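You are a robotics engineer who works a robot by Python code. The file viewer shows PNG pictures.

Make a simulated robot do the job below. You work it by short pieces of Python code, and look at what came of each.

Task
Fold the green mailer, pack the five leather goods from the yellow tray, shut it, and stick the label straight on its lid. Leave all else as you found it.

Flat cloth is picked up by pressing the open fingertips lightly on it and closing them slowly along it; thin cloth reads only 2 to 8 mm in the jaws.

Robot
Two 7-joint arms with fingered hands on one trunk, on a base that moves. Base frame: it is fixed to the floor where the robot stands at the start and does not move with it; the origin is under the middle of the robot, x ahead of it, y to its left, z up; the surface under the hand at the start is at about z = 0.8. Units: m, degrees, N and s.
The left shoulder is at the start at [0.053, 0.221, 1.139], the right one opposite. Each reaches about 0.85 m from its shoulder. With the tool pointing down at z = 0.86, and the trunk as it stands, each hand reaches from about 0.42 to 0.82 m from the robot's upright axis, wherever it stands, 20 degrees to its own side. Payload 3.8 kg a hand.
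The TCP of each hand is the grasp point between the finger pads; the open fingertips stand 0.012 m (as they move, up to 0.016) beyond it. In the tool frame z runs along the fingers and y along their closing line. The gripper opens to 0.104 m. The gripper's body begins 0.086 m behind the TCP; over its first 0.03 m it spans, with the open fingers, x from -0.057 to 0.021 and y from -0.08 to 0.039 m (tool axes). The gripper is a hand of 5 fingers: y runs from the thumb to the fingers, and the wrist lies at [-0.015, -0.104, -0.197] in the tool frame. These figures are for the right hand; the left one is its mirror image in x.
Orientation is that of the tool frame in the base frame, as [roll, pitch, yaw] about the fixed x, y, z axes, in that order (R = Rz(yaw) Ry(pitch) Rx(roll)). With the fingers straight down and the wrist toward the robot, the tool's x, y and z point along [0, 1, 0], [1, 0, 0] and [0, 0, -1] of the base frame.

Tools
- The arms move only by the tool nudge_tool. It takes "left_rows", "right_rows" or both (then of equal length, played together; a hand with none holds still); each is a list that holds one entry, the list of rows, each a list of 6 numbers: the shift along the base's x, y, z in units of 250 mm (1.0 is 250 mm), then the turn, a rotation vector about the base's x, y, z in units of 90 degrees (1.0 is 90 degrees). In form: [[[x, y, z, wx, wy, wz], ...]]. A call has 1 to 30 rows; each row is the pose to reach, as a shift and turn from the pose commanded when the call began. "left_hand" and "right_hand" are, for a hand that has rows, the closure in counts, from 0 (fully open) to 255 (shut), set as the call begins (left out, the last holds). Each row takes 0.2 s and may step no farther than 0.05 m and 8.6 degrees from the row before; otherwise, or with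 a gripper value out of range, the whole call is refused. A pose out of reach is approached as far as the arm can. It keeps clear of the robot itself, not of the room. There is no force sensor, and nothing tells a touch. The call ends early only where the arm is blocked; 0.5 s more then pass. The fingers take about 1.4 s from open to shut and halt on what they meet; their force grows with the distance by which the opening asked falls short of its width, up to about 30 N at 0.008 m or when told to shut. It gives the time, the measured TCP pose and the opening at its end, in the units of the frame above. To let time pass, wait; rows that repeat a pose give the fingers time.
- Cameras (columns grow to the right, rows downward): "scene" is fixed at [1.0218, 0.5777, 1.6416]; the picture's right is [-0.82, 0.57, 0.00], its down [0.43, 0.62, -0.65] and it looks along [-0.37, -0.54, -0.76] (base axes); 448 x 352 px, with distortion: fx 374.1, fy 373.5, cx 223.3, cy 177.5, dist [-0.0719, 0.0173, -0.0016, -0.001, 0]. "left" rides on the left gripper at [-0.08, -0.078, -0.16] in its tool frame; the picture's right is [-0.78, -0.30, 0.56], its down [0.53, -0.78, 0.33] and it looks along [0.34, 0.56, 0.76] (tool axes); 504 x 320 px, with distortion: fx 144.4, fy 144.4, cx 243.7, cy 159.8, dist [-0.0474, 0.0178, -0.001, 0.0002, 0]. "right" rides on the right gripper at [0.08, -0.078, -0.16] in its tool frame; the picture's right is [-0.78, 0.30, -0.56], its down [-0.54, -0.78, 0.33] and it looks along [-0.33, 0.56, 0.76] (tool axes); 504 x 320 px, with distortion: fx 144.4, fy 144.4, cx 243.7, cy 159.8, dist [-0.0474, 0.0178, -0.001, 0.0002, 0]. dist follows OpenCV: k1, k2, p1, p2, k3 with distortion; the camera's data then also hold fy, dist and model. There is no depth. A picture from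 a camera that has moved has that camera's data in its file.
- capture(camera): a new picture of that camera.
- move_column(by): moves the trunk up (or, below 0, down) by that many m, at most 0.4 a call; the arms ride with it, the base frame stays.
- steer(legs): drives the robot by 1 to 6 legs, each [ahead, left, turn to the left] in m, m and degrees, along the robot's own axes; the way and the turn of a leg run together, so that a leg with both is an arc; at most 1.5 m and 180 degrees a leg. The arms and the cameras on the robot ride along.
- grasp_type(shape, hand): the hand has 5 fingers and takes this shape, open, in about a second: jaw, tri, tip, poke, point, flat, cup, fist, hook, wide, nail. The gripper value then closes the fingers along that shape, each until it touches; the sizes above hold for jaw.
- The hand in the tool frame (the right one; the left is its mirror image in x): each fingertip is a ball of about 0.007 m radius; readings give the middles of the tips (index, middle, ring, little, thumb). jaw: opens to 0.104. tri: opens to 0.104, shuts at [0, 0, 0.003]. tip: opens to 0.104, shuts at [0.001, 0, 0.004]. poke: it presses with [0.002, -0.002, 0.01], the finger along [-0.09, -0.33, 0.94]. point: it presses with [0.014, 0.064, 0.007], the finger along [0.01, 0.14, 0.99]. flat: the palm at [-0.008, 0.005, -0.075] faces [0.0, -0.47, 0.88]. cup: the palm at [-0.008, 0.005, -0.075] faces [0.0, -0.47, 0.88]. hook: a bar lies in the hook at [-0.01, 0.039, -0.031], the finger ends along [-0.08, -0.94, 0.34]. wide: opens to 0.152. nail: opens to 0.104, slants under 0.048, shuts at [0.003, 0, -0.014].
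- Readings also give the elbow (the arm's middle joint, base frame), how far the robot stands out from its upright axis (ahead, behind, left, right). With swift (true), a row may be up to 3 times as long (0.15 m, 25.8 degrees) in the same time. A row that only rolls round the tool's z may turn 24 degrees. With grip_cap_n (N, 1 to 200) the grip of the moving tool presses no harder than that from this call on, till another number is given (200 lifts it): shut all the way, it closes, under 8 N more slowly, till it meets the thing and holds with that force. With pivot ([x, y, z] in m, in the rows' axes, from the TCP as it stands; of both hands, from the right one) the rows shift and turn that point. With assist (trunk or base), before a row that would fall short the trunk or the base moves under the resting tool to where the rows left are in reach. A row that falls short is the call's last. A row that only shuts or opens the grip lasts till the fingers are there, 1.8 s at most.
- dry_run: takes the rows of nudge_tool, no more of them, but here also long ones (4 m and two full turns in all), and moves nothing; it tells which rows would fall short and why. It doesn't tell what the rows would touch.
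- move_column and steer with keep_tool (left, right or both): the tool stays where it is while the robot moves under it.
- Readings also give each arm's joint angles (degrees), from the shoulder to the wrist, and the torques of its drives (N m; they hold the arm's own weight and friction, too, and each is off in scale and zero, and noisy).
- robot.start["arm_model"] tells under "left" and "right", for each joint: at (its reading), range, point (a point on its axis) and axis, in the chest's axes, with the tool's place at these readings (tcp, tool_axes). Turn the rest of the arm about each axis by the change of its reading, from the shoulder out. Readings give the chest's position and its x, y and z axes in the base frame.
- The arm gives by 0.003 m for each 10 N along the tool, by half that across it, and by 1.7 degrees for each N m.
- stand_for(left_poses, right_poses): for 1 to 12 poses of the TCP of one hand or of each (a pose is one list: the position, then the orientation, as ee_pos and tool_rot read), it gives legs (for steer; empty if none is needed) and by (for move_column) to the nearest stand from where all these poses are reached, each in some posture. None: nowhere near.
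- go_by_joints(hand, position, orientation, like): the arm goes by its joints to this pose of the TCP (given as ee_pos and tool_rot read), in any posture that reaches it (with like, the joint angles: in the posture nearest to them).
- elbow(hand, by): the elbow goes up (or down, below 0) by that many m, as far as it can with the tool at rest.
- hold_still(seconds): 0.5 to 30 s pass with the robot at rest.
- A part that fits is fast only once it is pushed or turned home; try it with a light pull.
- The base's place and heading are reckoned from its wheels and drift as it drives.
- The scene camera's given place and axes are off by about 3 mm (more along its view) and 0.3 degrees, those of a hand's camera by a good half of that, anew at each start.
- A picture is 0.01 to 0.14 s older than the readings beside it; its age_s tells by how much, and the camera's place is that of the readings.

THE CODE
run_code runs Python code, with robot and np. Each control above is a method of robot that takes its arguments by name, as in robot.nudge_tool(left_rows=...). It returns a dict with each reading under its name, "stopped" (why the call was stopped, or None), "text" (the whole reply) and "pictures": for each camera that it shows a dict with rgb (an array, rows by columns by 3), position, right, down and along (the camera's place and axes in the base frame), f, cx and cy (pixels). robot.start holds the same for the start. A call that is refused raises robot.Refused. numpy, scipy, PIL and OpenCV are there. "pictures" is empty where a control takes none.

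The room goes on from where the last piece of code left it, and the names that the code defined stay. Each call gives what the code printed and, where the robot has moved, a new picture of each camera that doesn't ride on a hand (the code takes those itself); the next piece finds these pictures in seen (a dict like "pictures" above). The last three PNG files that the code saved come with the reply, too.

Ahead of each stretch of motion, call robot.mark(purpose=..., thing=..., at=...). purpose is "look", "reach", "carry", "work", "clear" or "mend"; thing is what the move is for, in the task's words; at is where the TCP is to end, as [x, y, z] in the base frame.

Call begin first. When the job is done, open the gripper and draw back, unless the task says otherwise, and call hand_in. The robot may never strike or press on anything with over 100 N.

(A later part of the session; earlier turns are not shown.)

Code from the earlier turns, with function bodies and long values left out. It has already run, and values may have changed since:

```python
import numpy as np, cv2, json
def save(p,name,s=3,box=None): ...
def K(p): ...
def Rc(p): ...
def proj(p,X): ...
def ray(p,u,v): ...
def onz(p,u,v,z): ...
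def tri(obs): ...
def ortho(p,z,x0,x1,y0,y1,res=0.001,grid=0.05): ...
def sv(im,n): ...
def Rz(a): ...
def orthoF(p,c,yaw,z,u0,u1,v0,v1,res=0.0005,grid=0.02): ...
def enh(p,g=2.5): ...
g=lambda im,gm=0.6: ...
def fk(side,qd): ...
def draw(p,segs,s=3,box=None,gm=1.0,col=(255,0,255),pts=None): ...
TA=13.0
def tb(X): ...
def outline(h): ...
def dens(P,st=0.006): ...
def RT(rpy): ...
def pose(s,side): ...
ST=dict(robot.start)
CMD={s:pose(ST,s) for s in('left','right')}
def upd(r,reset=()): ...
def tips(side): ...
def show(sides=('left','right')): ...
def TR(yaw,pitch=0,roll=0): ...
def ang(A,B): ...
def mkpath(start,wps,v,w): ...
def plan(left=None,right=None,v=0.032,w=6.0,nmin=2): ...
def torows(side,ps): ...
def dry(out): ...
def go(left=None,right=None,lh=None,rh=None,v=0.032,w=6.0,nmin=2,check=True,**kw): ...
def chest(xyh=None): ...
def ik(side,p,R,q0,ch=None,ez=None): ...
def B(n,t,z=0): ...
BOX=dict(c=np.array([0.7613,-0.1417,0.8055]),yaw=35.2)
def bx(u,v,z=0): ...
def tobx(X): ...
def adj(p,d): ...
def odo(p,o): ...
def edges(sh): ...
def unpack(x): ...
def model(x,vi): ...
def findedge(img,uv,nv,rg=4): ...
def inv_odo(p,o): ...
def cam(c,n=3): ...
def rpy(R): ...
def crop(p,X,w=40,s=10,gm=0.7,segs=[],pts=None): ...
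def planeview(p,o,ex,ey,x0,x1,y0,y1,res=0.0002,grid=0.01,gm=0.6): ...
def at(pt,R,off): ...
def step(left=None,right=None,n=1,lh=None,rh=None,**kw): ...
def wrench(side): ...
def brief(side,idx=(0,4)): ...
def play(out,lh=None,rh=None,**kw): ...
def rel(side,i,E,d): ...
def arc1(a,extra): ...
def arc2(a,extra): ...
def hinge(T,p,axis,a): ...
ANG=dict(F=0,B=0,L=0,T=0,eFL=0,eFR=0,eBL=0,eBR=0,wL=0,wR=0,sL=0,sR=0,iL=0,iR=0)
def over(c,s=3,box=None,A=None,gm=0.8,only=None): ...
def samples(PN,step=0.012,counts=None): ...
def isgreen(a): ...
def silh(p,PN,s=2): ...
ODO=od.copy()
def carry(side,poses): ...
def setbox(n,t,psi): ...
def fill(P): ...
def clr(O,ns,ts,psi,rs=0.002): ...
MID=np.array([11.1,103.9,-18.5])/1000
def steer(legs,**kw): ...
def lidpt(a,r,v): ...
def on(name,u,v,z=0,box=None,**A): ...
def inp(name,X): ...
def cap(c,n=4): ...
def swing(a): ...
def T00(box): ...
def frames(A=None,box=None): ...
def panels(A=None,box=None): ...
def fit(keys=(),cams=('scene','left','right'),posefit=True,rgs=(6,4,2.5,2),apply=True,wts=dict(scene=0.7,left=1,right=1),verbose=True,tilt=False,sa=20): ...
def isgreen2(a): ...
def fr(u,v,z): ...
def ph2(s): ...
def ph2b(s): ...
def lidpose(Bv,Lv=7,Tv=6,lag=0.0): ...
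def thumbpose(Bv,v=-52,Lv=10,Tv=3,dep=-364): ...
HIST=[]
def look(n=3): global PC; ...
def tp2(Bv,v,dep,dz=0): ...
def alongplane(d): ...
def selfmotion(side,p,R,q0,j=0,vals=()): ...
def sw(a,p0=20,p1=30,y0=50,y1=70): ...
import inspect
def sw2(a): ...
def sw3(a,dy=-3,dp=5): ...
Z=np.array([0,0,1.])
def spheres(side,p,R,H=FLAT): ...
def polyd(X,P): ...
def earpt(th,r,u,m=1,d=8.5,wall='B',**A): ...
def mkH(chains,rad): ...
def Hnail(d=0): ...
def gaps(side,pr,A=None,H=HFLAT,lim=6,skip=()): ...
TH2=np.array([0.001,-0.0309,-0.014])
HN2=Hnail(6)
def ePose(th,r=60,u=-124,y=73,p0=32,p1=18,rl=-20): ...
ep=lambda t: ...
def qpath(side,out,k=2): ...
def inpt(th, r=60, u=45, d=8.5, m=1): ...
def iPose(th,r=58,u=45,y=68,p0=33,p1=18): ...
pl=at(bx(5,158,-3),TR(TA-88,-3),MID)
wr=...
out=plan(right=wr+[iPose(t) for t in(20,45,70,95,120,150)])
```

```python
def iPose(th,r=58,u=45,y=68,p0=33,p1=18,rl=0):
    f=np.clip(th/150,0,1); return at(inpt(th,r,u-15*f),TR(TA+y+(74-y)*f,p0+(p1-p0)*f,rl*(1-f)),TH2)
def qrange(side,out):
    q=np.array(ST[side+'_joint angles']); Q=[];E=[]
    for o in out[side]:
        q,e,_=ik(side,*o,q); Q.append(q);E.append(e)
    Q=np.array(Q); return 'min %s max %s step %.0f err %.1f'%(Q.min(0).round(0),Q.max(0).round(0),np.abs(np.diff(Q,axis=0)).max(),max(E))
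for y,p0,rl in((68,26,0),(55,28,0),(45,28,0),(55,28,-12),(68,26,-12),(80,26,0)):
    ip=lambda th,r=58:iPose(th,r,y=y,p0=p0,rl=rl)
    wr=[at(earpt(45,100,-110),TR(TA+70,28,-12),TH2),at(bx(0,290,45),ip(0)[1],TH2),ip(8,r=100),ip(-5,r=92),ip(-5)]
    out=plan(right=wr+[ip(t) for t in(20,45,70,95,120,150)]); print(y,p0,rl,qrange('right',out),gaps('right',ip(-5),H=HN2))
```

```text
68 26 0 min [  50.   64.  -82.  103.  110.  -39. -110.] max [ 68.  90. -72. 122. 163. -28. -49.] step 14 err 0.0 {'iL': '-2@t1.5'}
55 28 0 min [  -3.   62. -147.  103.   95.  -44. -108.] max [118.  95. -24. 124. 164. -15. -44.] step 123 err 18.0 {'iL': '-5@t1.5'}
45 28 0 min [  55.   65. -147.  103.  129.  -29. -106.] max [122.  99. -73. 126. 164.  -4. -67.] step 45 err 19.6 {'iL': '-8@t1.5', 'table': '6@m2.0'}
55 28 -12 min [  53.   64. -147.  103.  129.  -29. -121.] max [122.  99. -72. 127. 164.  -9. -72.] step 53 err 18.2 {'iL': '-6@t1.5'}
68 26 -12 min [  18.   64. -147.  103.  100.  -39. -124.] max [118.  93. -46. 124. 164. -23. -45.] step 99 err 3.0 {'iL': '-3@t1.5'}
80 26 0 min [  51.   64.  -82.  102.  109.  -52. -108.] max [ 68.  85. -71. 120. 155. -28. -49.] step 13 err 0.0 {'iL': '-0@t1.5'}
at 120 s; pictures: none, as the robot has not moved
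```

```python
def fpt(th,r,v,d=8.5): return on('F',82+r,v,-d,F=max(th,0))+(Z*th*0.001 if th<0 else 0)
def fPose(th,r=63,v=85,y=40,y1=40,p0=29,p1=15,rl=0):
    f=np.clip(th/160,0,1); return at(fpt(th,r-5*f,v),TR(TA+y+(y1-y)*f,p0+(p1-p0)*f,rl*(1-f)),TH2)
c_,A_=chest()
for back in (0,0.08,0.12):
  for y,y1,p0,rl in((40,40,26,0),(20,30,26,0),(50,45,26,10)):
    q=np.array([55,75,-75,118,120,-35,-70.]); Q=[];E=[]
    for th in (150,120,90,60,30,-5):
        q,e,pts=ik('right',*fPose(th,y=y,y1=y1,p0=p0,rl=rl),q,ch=(c_-B(back,0,0),A_)); Q.append(q);E.append(e)
    print(back,y,p0,rl,Q[0].round(0),Q[3].round(0),Q[-1].round(0),np.round(max(E),1))
print(ST['stands out'],ST['trunk travel left (down, up)'])
```

```text
0 40 26 0 [ 32.  49. -50. 130.  27. -52.  29.] [ 56.  63. -87. 144.  -0. -47.  65.] [  77.   57. -125.  140.  -32.  -52.   96.] 9.0
0 20 26 0 [ 118.   40. -147.  131.  164.   47.  -55.] [   4.   38.  -46.  144.  164.   63. -138.] [  30.   53.  -85.  140.  145.   68. -100.] 32.2
0 50 26 10 [ 34.  50. -51. 128.  35. -48.  21.] [ 19.  60. -47. 143.  26. -38.  31.] [  7.  60. -48. 136.  17. -22.  31.] 0.0
0.08 40 26 0 [ 42.  42. -51. 114.  37. -49.  19.] [ 27.  49. -48. 133.  21. -47.  31.] [ 13.  48. -47. 129.   4. -34.  34.] 0.0
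0.08 20 26 0 [ 39.  39. -50. 116.  23. -56.  33.] [ 25.  43. -50. 135.   1. -62.  47.] [ 13.  42. -53. 131. -22. -54.  58.] 0.0
0.08 50 26 10 [ 45.  44. -53. 112.  46. -46.  12.] [ 33.  54. -50. 129.  42. -38.  20.] [ 24.  55. -53. 124.  38. -22.  17.] 0.0
0.12 40 26 0 [ 48.  39. -53. 105.  42. -47.  15.] [ 34.  47. -49. 125.  27. -45.  27.] [ 21.  46. -49. 123.  12. -33.  30.] 0.0
0.12 20 26 0 [ 45.  37. -52. 108.  28. -53.  29.] [ 31.  41. -50. 128.   6. -59.  45.] [ 18.  40. -52. 125. -16. -52.  56.] 0.0
0.12 50 26 10 [ 53.  41. -58. 103.  52. -43.   8.] [ 42.  52. -55. 121.  48. -36.  16.] [ 34.  53. -59. 117.  47. -21.  13.] 0.0
[0.576, 0.388, 0.454, 0.536] [-0.218, 0.239]
at 120 s; pictures: none, as the robot has not moved
```

```python
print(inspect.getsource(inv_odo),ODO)
ip=lambda th,r=58:iPose(th,r,y=82,p0=29,rl=0)
robot.mark(purpose='reach',thing='green mailer (side flap)',at=ip(-5)[0].tolist())
pL=CMD['left'][0]+CMD['left'][1]@MID
go(left=[at(pL+[0,0,0.012],CMD['left'][1],MID)+(0.012,),at(bx(-58,10,28),TR(TA-87,-9),MID)],right=[at(earpt(42,92,-112),TR(TA+75,29,-12),TH2),at(bx(-70,235,72),TR(TA+78,29,-6),TH2)],v=0.03)
steer([[-0.09,0,0]])
look(); fit(['B','eBL'],cams=('left','right'),rgs=(8,6,4,2.5,2)); fit(['B'],cams=('scene',),rgs=(6,4,2.5,2),apply=False)
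for c in ['left','right']: sv(over(c,2),f'/tmp/v_{c}.png')
```

```text
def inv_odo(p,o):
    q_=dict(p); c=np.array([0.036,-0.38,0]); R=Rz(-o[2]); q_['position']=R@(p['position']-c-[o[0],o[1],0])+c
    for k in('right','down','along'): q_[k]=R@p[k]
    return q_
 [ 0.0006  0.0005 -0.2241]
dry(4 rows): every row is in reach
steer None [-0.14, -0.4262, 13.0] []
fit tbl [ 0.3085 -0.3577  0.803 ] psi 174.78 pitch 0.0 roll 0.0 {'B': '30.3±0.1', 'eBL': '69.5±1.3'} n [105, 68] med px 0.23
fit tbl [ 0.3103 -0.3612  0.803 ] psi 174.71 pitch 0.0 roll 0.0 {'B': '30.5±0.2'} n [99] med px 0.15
at 123 s; pictures: scene, v_left.png, v_right.png
```

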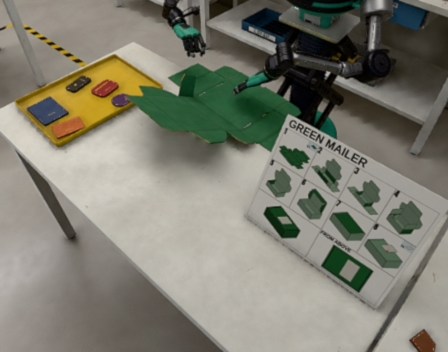

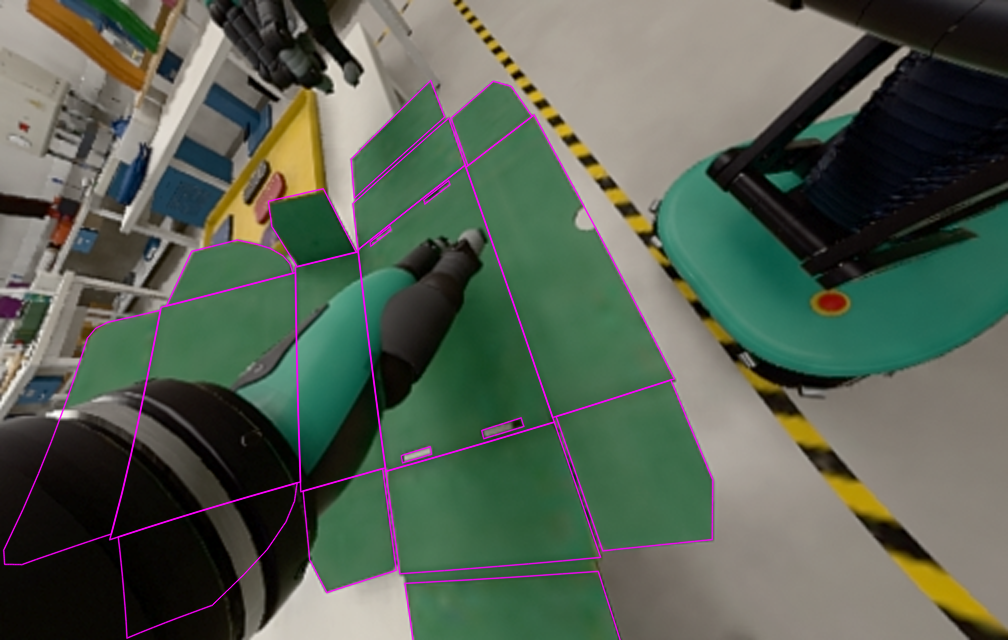

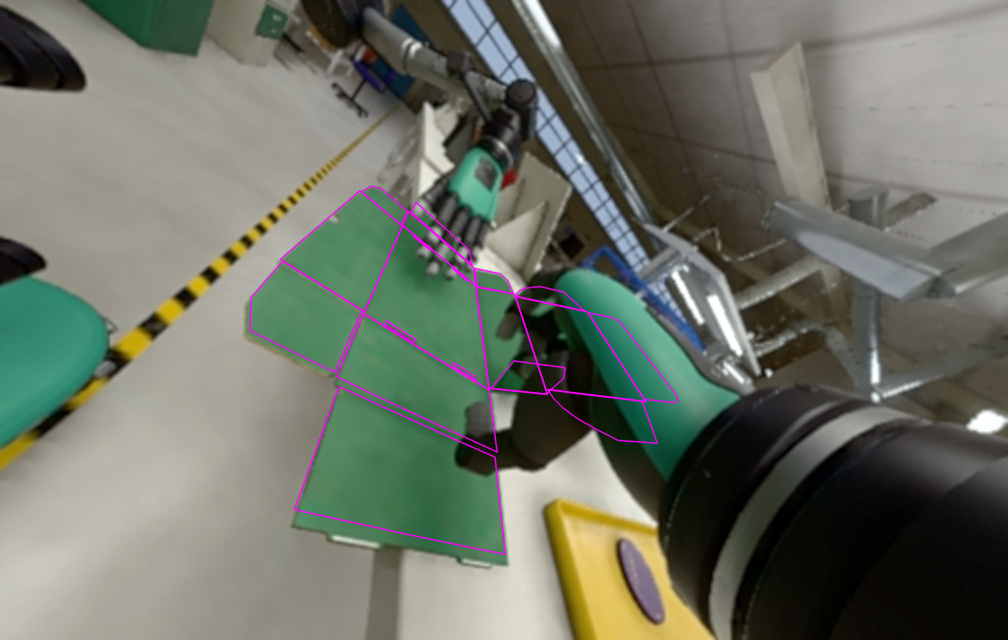

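```python
b0=dict(BOX); fit([],cams=('left',),apply=False); fit([],cams=('right',),rgs=(8,6,4,2.5,2),tilt=True,apply=False); fit([],cams=('right',),rgs=(8,6,4,2.5,2))
BR=dict(BOX); BOX.update(b0)
pl=[at(bx(5,150,14),TR(TA-88,-3),MID),at(bx(5,158,10),TR(TA-88,-3),MID),at(bx(5,158,-3),TR(TA-88,-3),MID)+(0.012,)]
BOX.update(BR)
wr=[at(bx(35,300,35),ip(0)[1],TH2),ip(0,r=97),ip(-5,r=88),ip(-5)]
go(left=pl,right=wr,v=0.028)
look(); fit([],cams=('left','right'),rgs=(8,6,4,2.5,2)); brief('left',(1,)); print(tobx(tips('right')[4]),tobx(tips('left')[1]),ST['right_joint angles'])
for c in ['left','right']: sv(over(c,2),f'/tmp/v_{c}.png')
```

```text
fit tbl [ 0.3084 -0.3574  0.803 ] psi 174.74 pitch 0.0 roll 0.0 {} n [105] med px 0.22
fit tbl [ 0.3079 -0.3653  0.804 ] psi 174.83 pitch 0.2 roll 0.1 {} n [79] med px 0.13
fit tbl [ 0.3079 -0.3647  0.803 ] psi 174.91 pitch 0.0 roll 0.0 {} n [81] med px 0.17
dry(8 rows): every row is in reach
fit tbl [ 0.309  -0.3627  0.803 ] psi 174.98 pitch 0.0 roll 0.0 {} n [54, 57] med px 0.24
left z 0.7905 err [ 1.6 -0.6  3.5] deg 1.5 F [ 0.3  1.4 17.4] tips [[11.5, 105.9, -19.5]]
[ 44.7986 269.7159 -12.0896] [  4.5096 155.4598   4.2412] [54.6, 63.5, -68.8, 82.7, 147.2, -58.2, -100.1]
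at 125 s; pictures: scene, v_left.png, v_right.png
```

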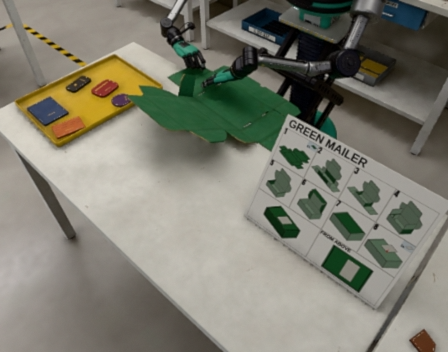

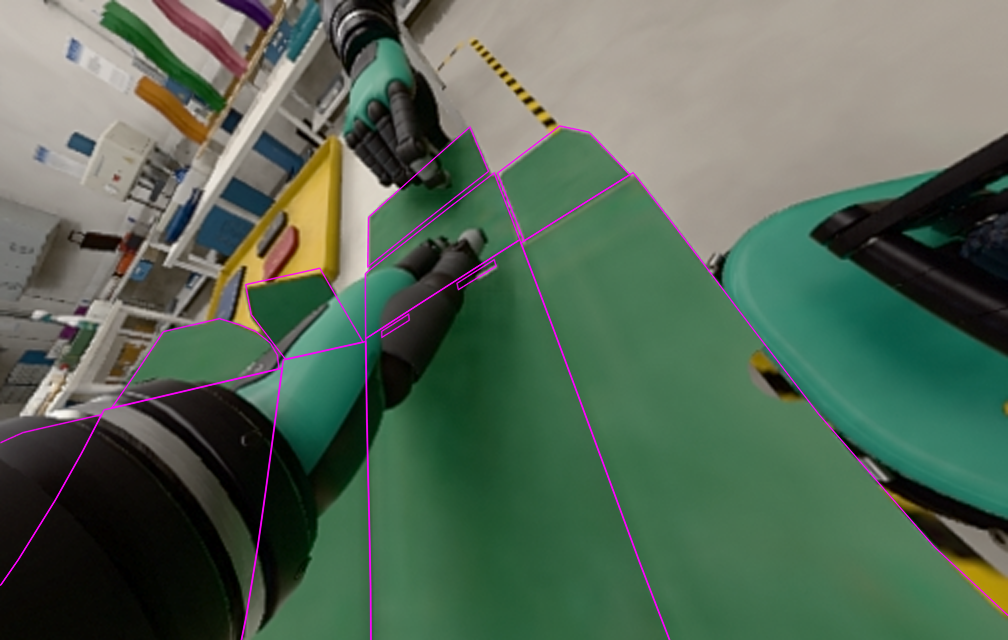

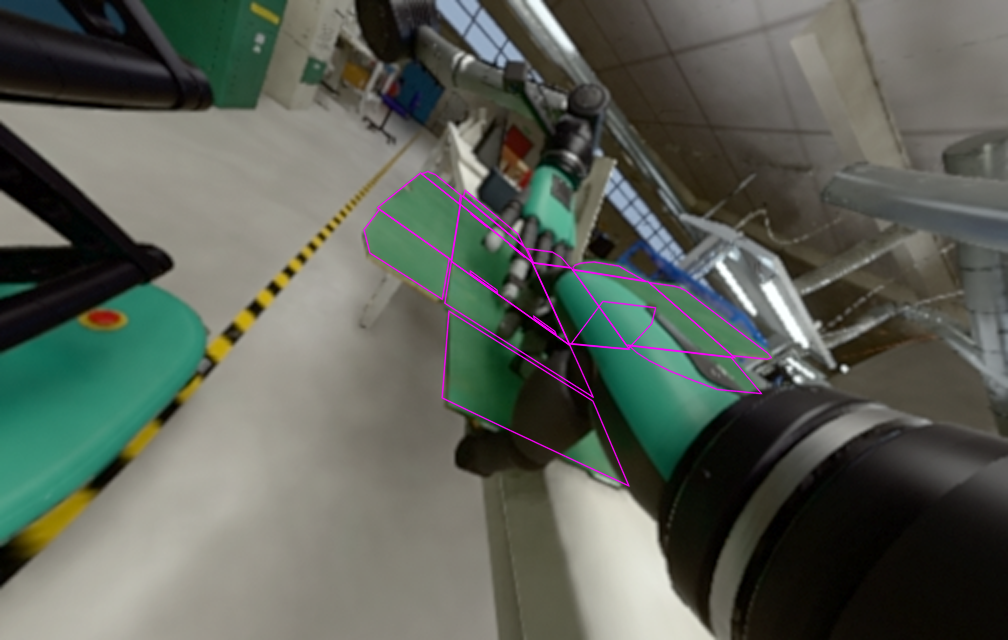

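```python
fit([],cams=('right',),rgs=(6,4,2.5,2))
def ip(th,r=58):
    f=np.clip(th/150,0,1); return at(inpt(th,r,45-5*f),TR(TA+82-4*f,29-5*f,0),TH2)
robot.mark(purpose='work',thing='green mailer (inner wall)',at=ip(150)[0].tolist())
go(right=[ip(t) for t in(15,35,55,75)],v=0.024)
look(); ANG['iL']=75; sv(over('right',2),'/tmp/a.png'); sv(over('left',2),'/tmp/b.png'); brief('left',(1,)); brief('right')
```

```text
fit tbl [ 0.3089 -0.3643  0.803 ] psi 175.11 pitch 0.0 roll 0.0 {} n [58] med px 0.26
dry(5 rows): every row is in reach
left z 0.7901 err [ 1.6 -0.8  3.1] deg 1.3 F [ 0.3  1.7 17.8] tips [[10.5, 108.0, -22.0]]
right z 0.8614 err [ 2.3 -0.3 -0.6] deg 0.3 F [-0.8 -7.9 24.8] tips [[-0.1, 29.6, -14.5], [0.1, -30.4, -13.6]]
at 127 s; pictures: scene, a.png, b.png
```

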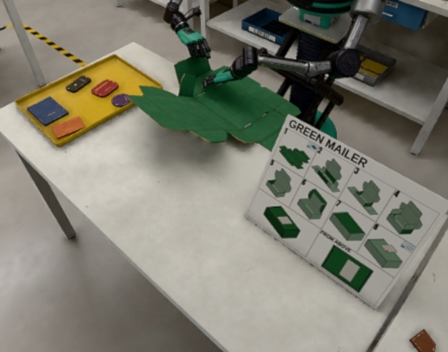

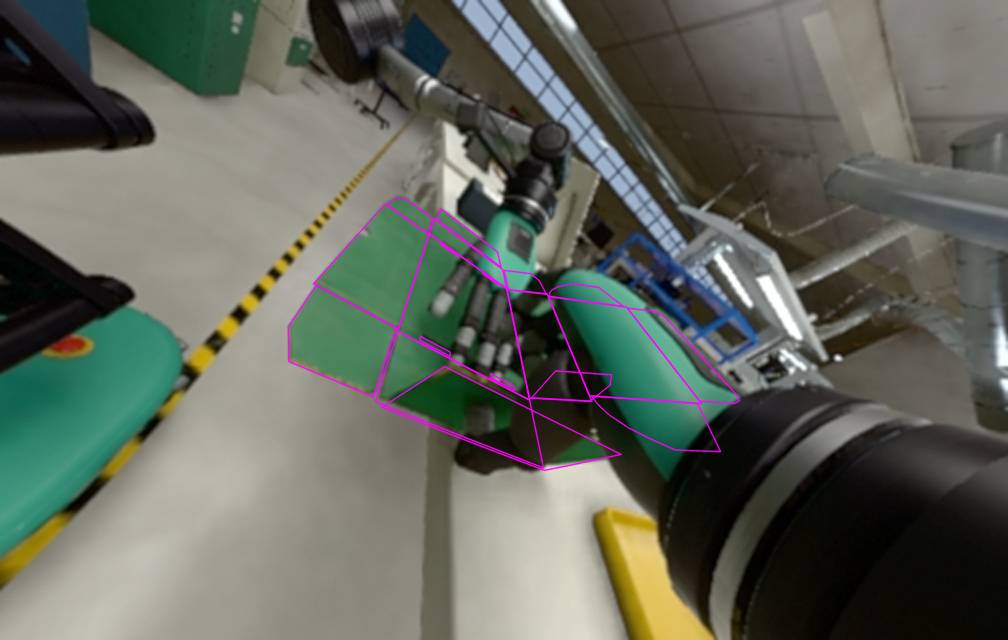

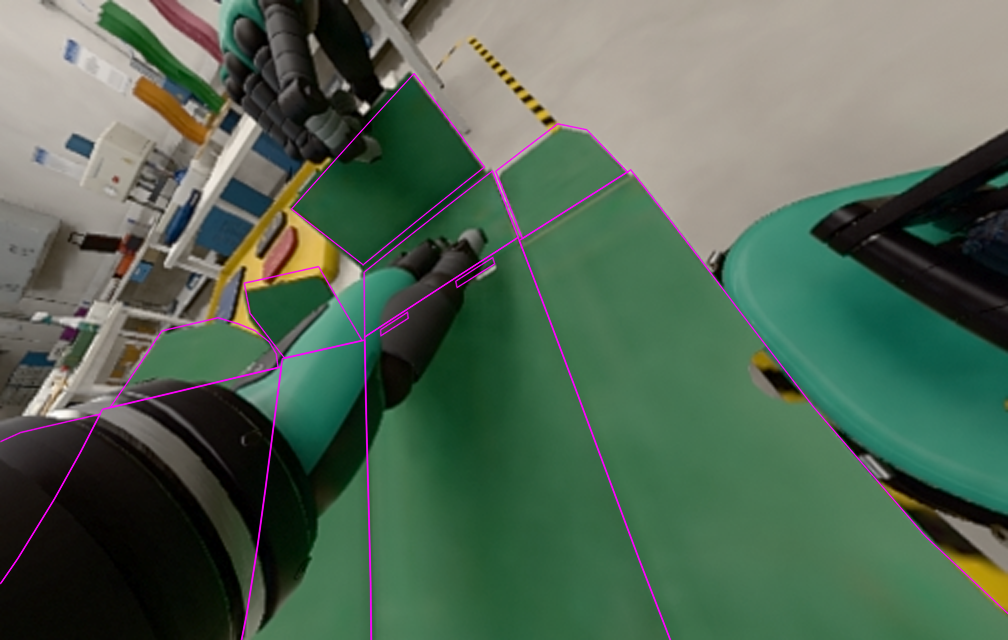

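```python
go(right=[ip(t) for t in(95,115,135,150)],v=0.024)
look(); ANG['iL']=150; sv(over('left',2),'/tmp/a.png'); brief('right')
R_=ip(90)[1]
go(right=[ip(125),at(inpt(95,58,50),R_,TH2),at(inpt(68,60,62),R_,TH2),at(inpt(48,62,85),TR(TA+72,27),TH2),at(bx(125,255,55),TR(TA+62,26),TH2)],v=0.03)
ANG['iL']=55; look(); fit(['iL'],cams=('left','right'),rgs=(10,8,6,4,2.5,2))
for c in ['left','right']: sv(over(c,2),f'/tmp/v_{c}.png')
```

```text
dry(5 rows): every row is in reach
right z 0.8472 err [2.2 1.4 1.8] deg 0.2 F [-2.  -9.4 21.5] tips [[-0.1, 29.6, -14.5], [1.3, -30.0, -14.6]]
dry(7 rows): every row is in reach
fit tbl [ 0.311  -0.3608  0.803 ] psi 174.10 pitch 0.0 roll 0.0 {'iL': '57.2±0.7'} n [51, 53] med px 0.49
at 130 s; pictures: scene, a.png, v_left.png, v_right.png
```

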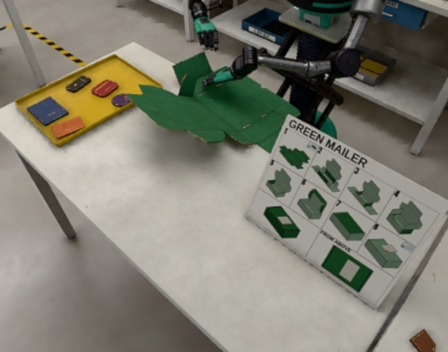

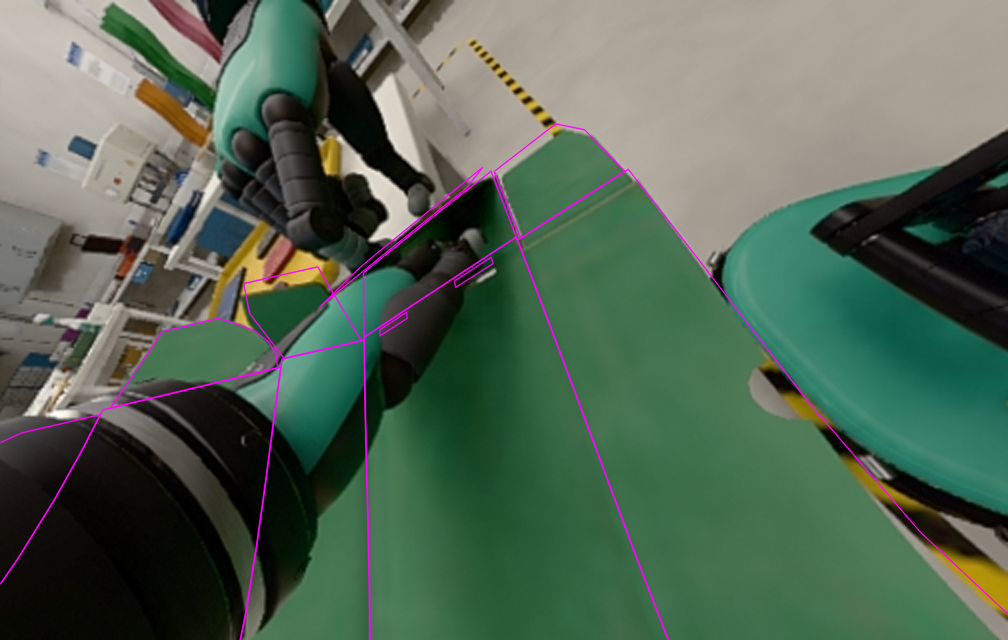

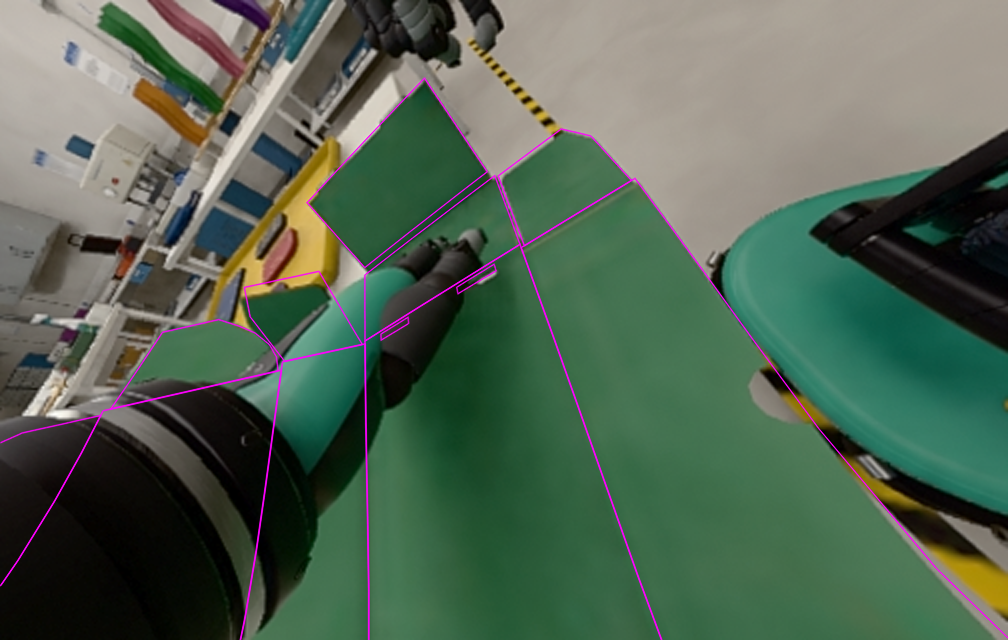

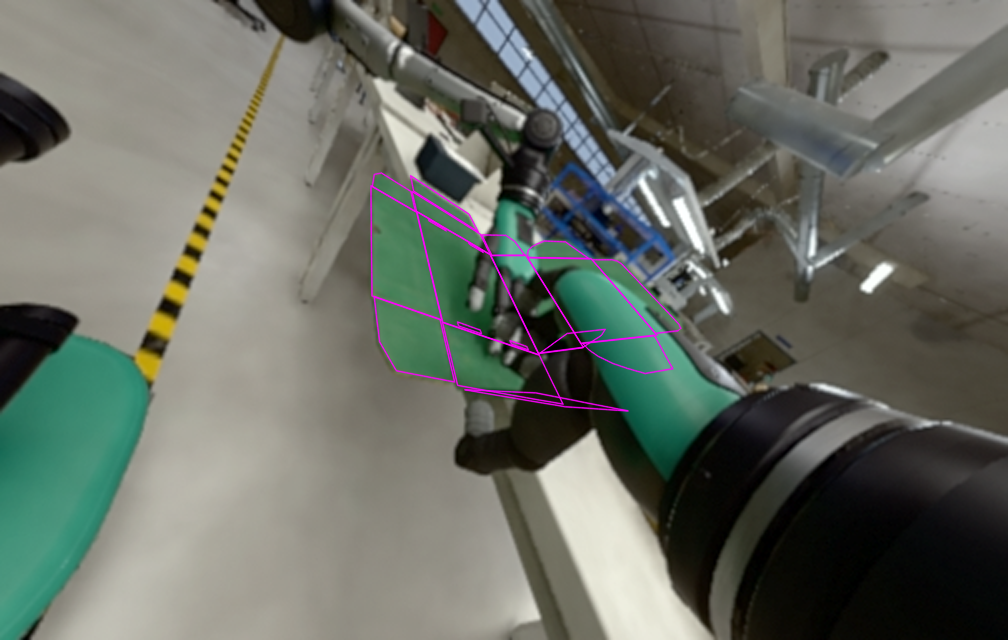

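```python
def fp(th,r=62,v=68):
    f=np.clip(th/165,0,1); return at(fpt(th,r-4*f,v),TR(TA+28+10*f,28-8*f,0),TH2)
pL=CMD['left'][0]+CMD['left'][1]@MID
wl=[at(pL+[0,0,0.013],CMD['left'][1],MID)+(0.012,),at(bx(-10,80,22),TR(TA-88,-7),MID),at(bx(-56,-5,18),TR(TA-87,-12),MID),at(bx(-57,-12,10),TR(TA-87,-12),MID),at(bx(-57,-12,-4),TR(TA-87,-12),MID)+(0.012,)]
fit(['iL'],cams=('right',),rgs=(6,4,2.5,2))
wr=[at(bx(175,160,35),TR(TA+42,27),TH2),fp(4,r=102),fp(-5,r=92),fp(-5)]
for w_ in wr: print(gaps('right',w_,H=HN2))
for th in (30,60,90,120,150,168): print(th,gaps('right',fp(th),dict(F=th),H=HN2))
out=plan(left=wl,right=wr,v=0.034); print(qrange('right',out)); assert dry(out)
robot.mark(purpose='reach',thing='green mailer (front wall)',at=fp(-5)[0].tolist())
play(out)
look(); fit(['iL'],cams=('left',),rgs=(8,6,4,2.5,2)); print(tobx(tips('left')[1])); BL=dict(BOX); fit([],cams=('right',),rgs=(8,6,4,2.5,2)); brief('left',(1,)); print(tobx(tips('right')[4]),ST['right_joint angles'])
for c in ['left','right']: sv(over(c,2),f'/tmp/v_{c}.png')
```

```text
fit tbl [ 0.3081 -0.3645  0.803 ] psi 173.93 pitch 0.0 roll 0.0 {'iL': '42.1±7.1'} n [55] med px 0.34
{}
{}
{'F': '4@m2.0'}
{'F': '1@t1.5'}
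30 {'F': '1@t3.0'}
60 {'F': '1@t3.0'}
90 {'F': '2@t3.0'}
120 {'F': '2@t3.0'}
150 {'F': '3@t3.0'}
168 {'F': '2@t3.0'}
min [  46.   46. -139.  126.  128.  -18.  -99.] max [110.  91. -70. 142. 164.  66. -65.] step 68 err 0.1
dry(9 rows): every row is in reach
fit tbl [ 0.3131 -0.3562  0.803 ] psi 173.64 pitch 0.0 roll 0.0 {'iL': '58.4±1.9'} n [50] med px 0.38
[-58.0825  -2.7751   4.3383]
fit tbl [ 0.31   -0.3629  0.803 ] psi 173.84 pitch 0.0 roll 0.0 {} n [53] med px 0.19
left z 0.8056 err [1.9 0.9 3.1] deg 1.0 F [ 1.8  1.7 18.9] tips [[10.9, 108.7, -22.9]]
[144.1207  67.3521 -10.7422] [-11.2, 12.3, -24.8, 128.4, 2.2, -40.3, 0.2]
at 135 s; pictures: scene, v_left.png, v_right.png
```

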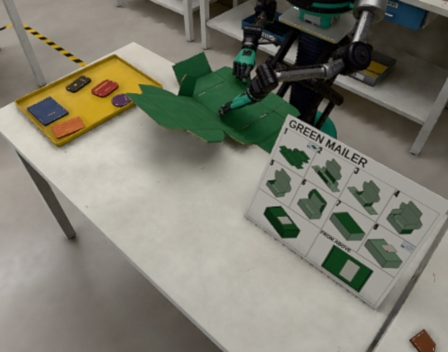

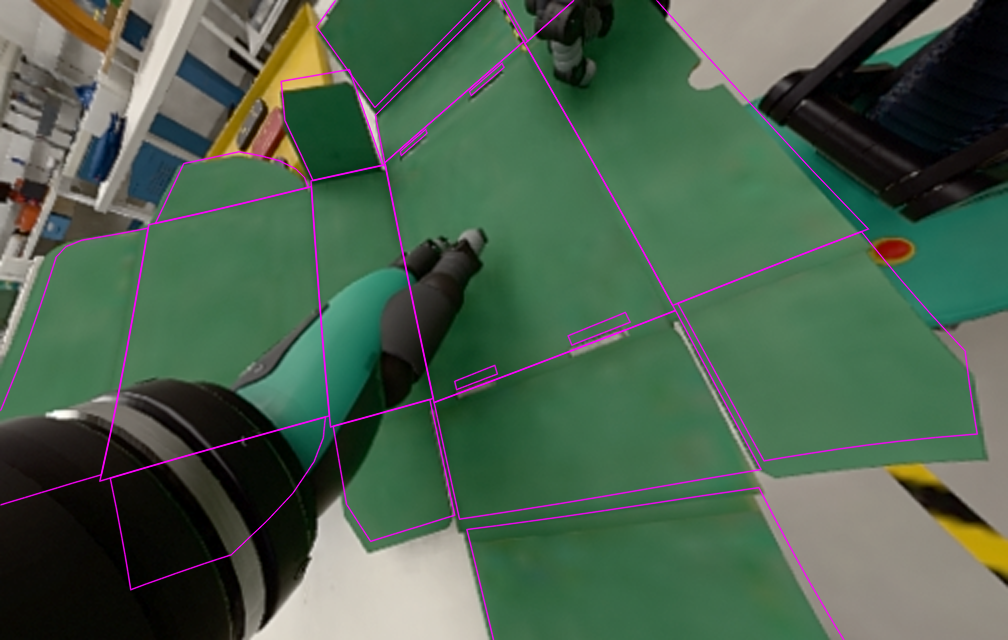

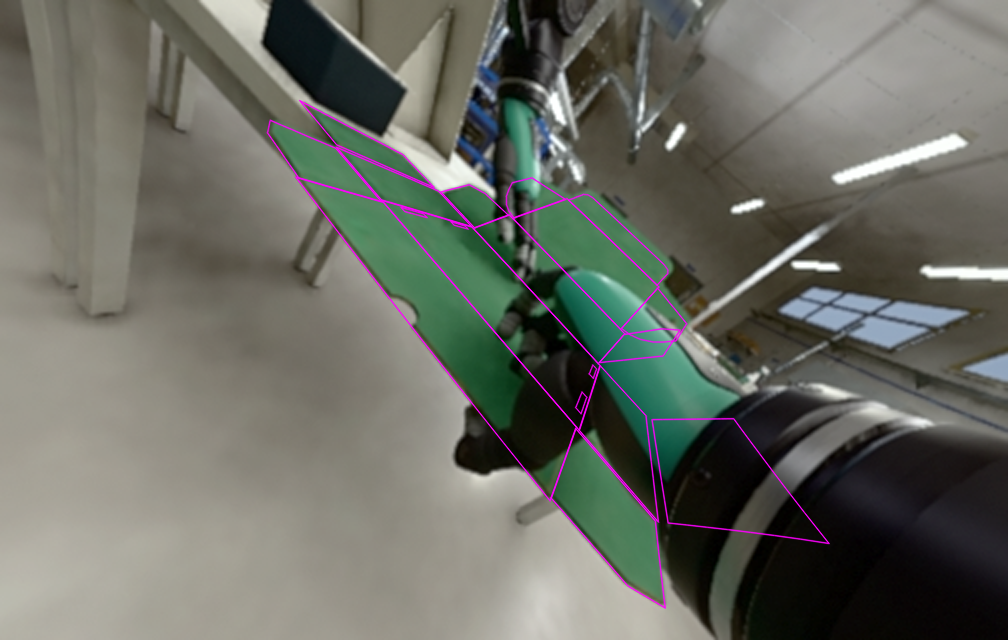

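```python
robot.mark(purpose='work',thing='green mailer (front wall)',at=fp(172)[0].tolist())
go(right=[fp(t) for t in(15,35,55,75,95,115,135,155,173)],v=0.026)
look(); ANG['F']=173; sv(over('right',2),'/tmp/a.png'); brief('right'); brief('left',(1,))
go(right=[fp(150,v=70),fp(125,v=74),fp(100,v=80),fp(75,v=88),fp(52,v=100)],v=0.03)
ANG['F']=60; look(); fit(['F','eFL','eBL','iL'],cams=('left',),rgs=(10,8,6,4,2.5,2));BL=dict(BOX); sv(over('left',2),'/tmp/b.png')
fit(['F'],cams=('right',),rgs=(10,8,6,4,2.5,2)); sv(over('right',2),'/tmp/c.png'); print(inp('F',tips('right')[4]))
```

```text
dry(9 rows): every row is in reach
right z 0.8191 err [-1.4 -0.8  3.2] deg 0.4 F [ 6.5  1.  13. ] tips [[0.9, 28.1, -12.5], [0.4, -30.8, -15.0]]
left z 0.8090 err [ 3.  -0.9  6.5] deg 2.3 F [-5.   1.2 16.7] tips [[8.0, 104.4, -17.9]]
dry(6 rows): every row is in reach
fit tbl [ 0.3202 -0.3435  0.803 ] psi 176.73 pitch 0.0 roll 0.0 {'F': '60.0±20.0', 'eFL': '-0.0±20.0', 'eBL': '72.7±4.1', 'iL': '76.2±29.6'} n [14] med px 0.90
fit tbl [ 0.3648 -0.3606  0.803 ] psi 193.43 pitch 0.0 roll 0.0 {'F': '55.6±1.6'} n [61] med px 0.31
[187.0636  41.9937 -75.8811]
at 139 s; pictures: scene, a.png, b.png, c.png
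```

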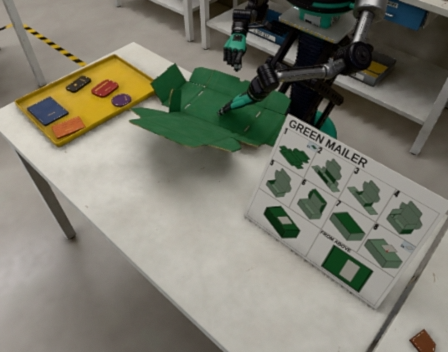

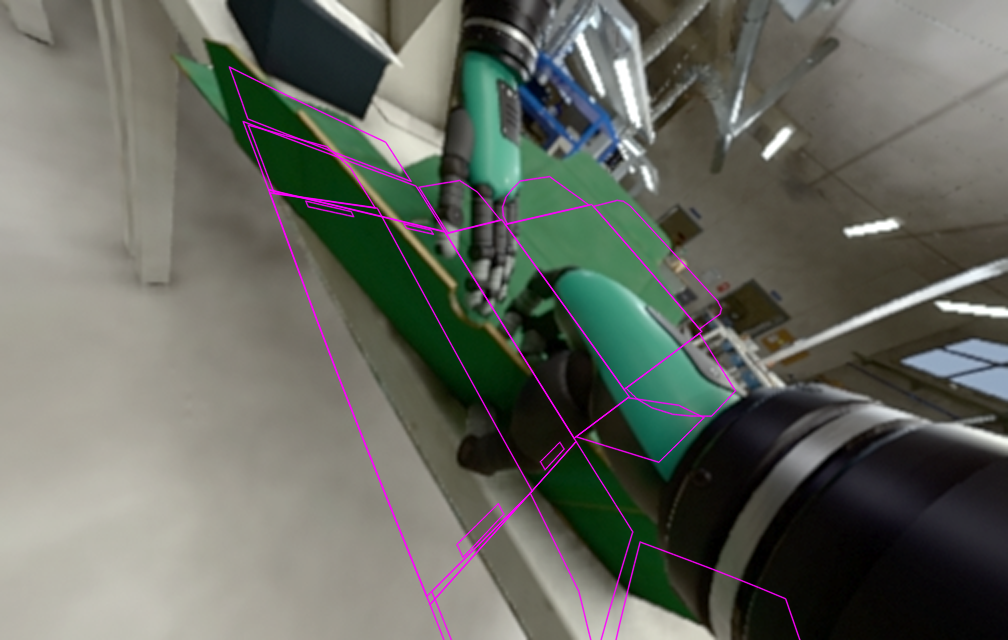

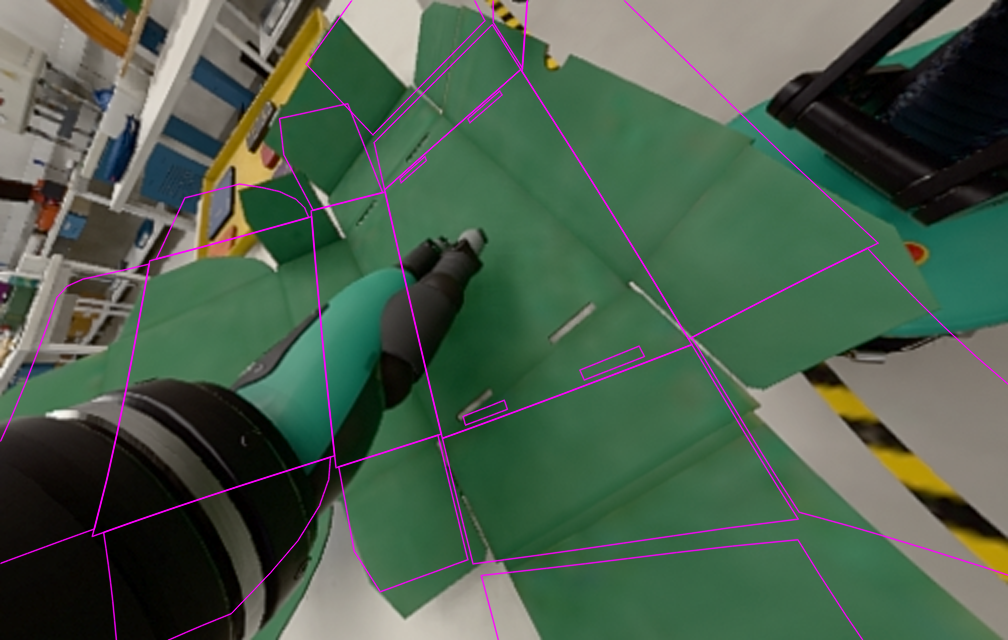

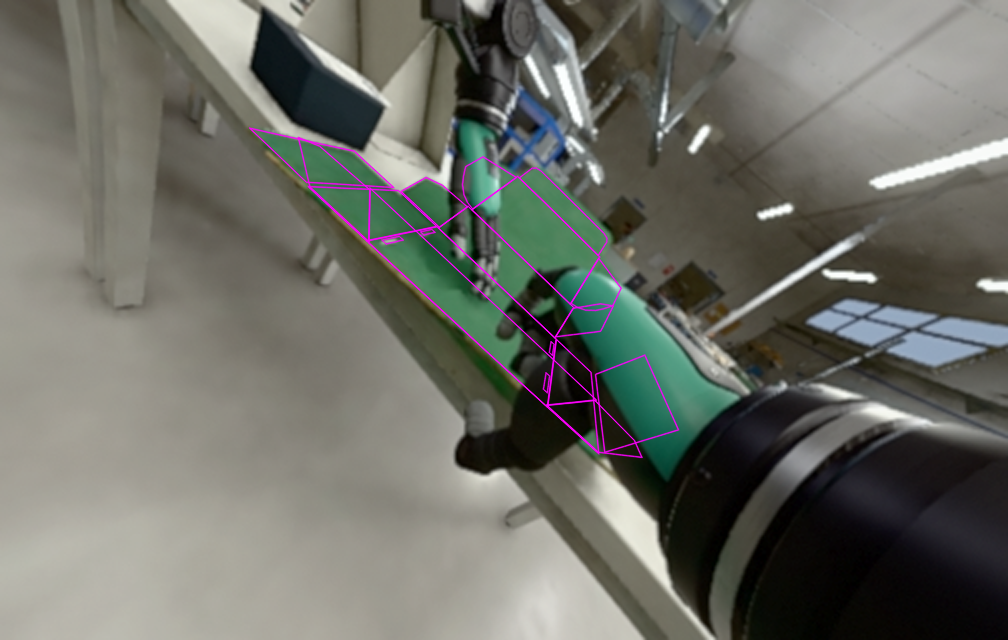

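```python
ANG['F']=42; ANG['iL']=57; ANG['eBL']=70
fit(['F','eBL','iL','B'],cams=('left','scene'),rgs=(12,8,6,4,2.5,2)); sv(over('left',2),'/tmp/b.png'); sv(over('scene',3,box=(0,0,330,200)),'/tmp/a.png')
a=HIST[-3][1]['scene']['rgb']; b=PC['scene']['rgb']
d=np.abs(a.astype(int)-b).sum(2).clip(0,255).astype(np.uint8); sv(cv2.resize(d[:200,:330],None,fx=3,fy=3),'/tmp/c.png')
print(tobx(tips('left')[1]), tb(bx(-82,201)), tb(bx(82,0)),tb(bx(77,-284)),tb(bx(-77,-284))); brief('left',(1,))
```

```text
fit tbl [ 0.3606 -0.3606  0.803 ] psi 192.45 pitch 0.0 roll 0.0 {'F': '30.9±0.6', 'eBL': '64.7±2.0', 'iL': '57.3±0.6', 'B': '32.1±0.1'} n [76, 94] med px 0.32
[-10.3214  -1.4785   2.7803] [ 0.484  -0.5392  0.803 ] [ 0.2806 -0.3783  0.803 ] [ 0.2242 -0.0999  0.803 ] [ 0.3746 -0.0667  0.803 ]
left z 0.8071 err [2.3 0.4 4.6] deg 1.9 F [-1.1  0.9 16. ] tips [[9.3, 106.1, -17.7]]
at 139 s; pictures: b.png, a.png, c.png
```

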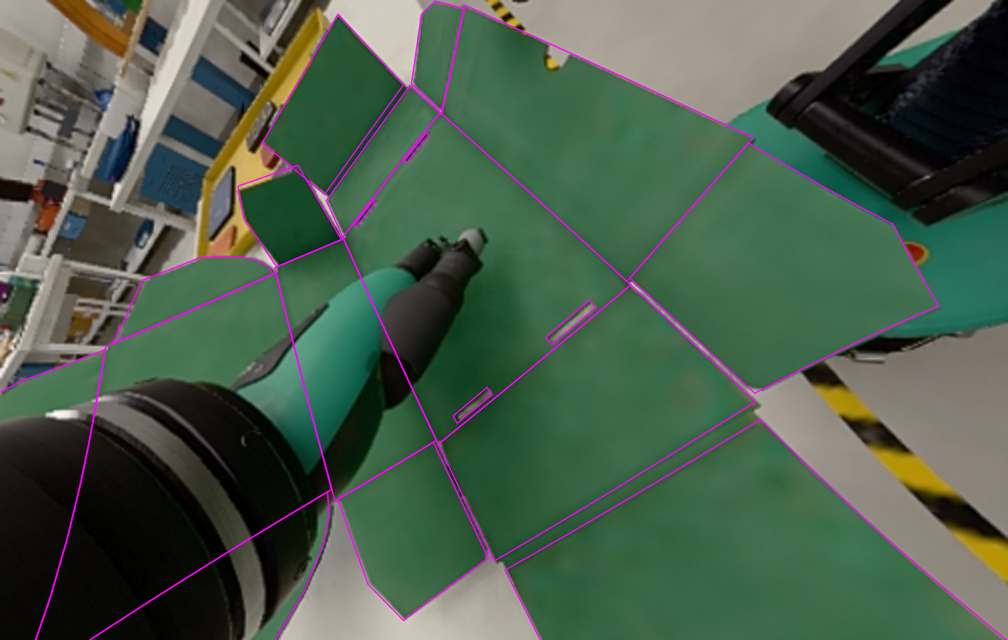

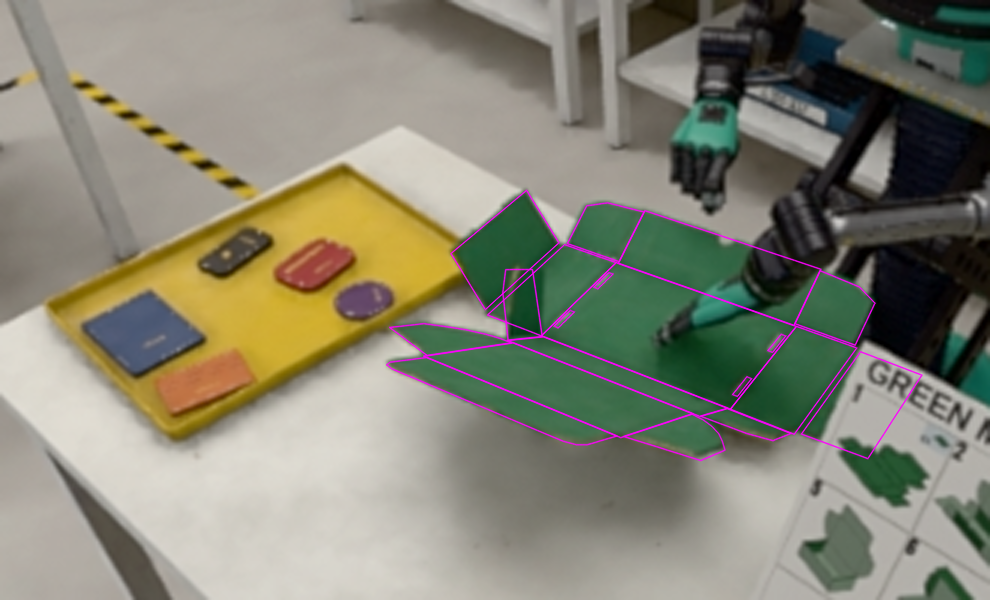

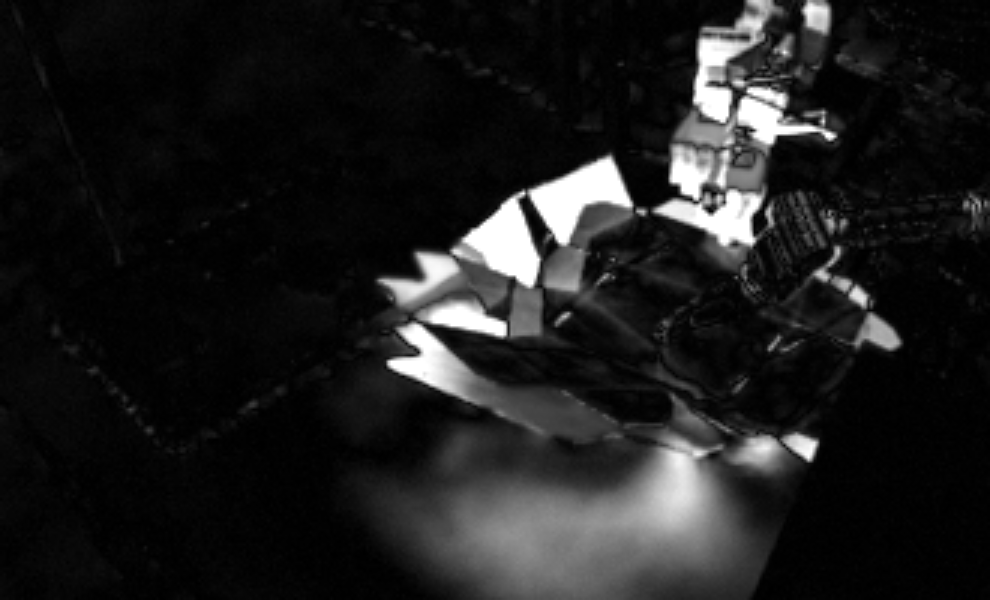

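```python
fit(['F'],cams=('left',),rgs=(4,2.5,2)); BL=dict(BOX); hd=BOX['yaw']-180
RL=TR(hd-86,-12); pL=CMD['left'][0]+CMD['left'][1]@MID
wl=[at(pL+[0,0,0.014],CMD['left'][1],MID)+(0.012,),at(bx(-45,12,16),RL,MID),at(bx(-52,14,9),RL,MID),at(bx(-52,14,-12),RL,MID)+(0.012,)]
fit([],cams=('right',),rgs=(6,4,2.5,2))
def fp(th,r=64,v=50):
    f=np.clip(th/165,0,1); return at(fpt(th,r-6*f,v),TR(hd+10,28-6*f,0),TH2)
wr=[fp(20,r=100),fp(22,r=80),fp(27)]
for w_ in wr: print(gaps('right',w_,H=HN2))
print(gaps('left',wl[-1],dict(F=150)))
robot.mark(purpose='mend',thing='green mailer (front wall)',at=fp(27)[0].tolist())
go(left=wl,right=wr,v=0.024)
look(); fit(['F'],cams=('left',),rgs=(8,6,4,2.5,2)); print(tobx(tips('left'))); BL=dict(BOX); sv(over('left',2),'/tmp/b.png')
fit([],cams=('right',),rgs=(8,6,4,2.5,2)); brief('left',(0,1,2)); print(inp('F',tips('right')[4]),ST['right_joint angles']); sv(over('right',2),'/tmp/c.png')
```

```text
fit tbl [ 0.3606 -0.3604  0.803 ] psi 192.47 pitch 0.0 roll 0.0 {'F': '29.6±1.0'} n [77] med px 0.37
fit tbl [ 0.3687 -0.3602  0.803 ] psi 193.60 pitch 0.0 roll 0.0 {} n [63] med px 0.58
{}
{}
{'F': '4@t3.0'}
{'base': '-5@r1.8', 'F': '0@t1.8', 'B': '0@l2.0', 'table': '-18@m2.0'}
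dry(7 rows): every row is in reach
fit tbl [ 0.3605 -0.3612  0.803 ] psi 192.27 pitch 0.0 roll 0.0 {'F': '28.5±1.7'} n [40] med px 0.45
[[-30.7214  11.666    7.4059]
 [-53.2633  23.5199   3.0763]
 [-74.5475  10.3668   6.6912]
 [-96.1765 -10.7148  22.5822]
 [  1.9476 -22.913   35.4645]]
fit tbl [ 0.3704 -0.3589  0.803 ] psi 192.92 pitch 0.0 roll 0.0 {} n [55] med px 0.42
left z 0.8011 err [ 3.  -2.4  6.6] deg 2.5 F [ 0.4  3.2 13.4] tips [[-11.7, 96.1, -25.6], [9.9, 110.1, -23.4], [32.1, 98.1, -24.9]]
[144.4922  54.7671  -8.146 ] [6.3, 14.2, -23.0, 120.9, 5.1, -48.9, 8.6]
at 142 s; pictures: scene, b.png, c.png
```

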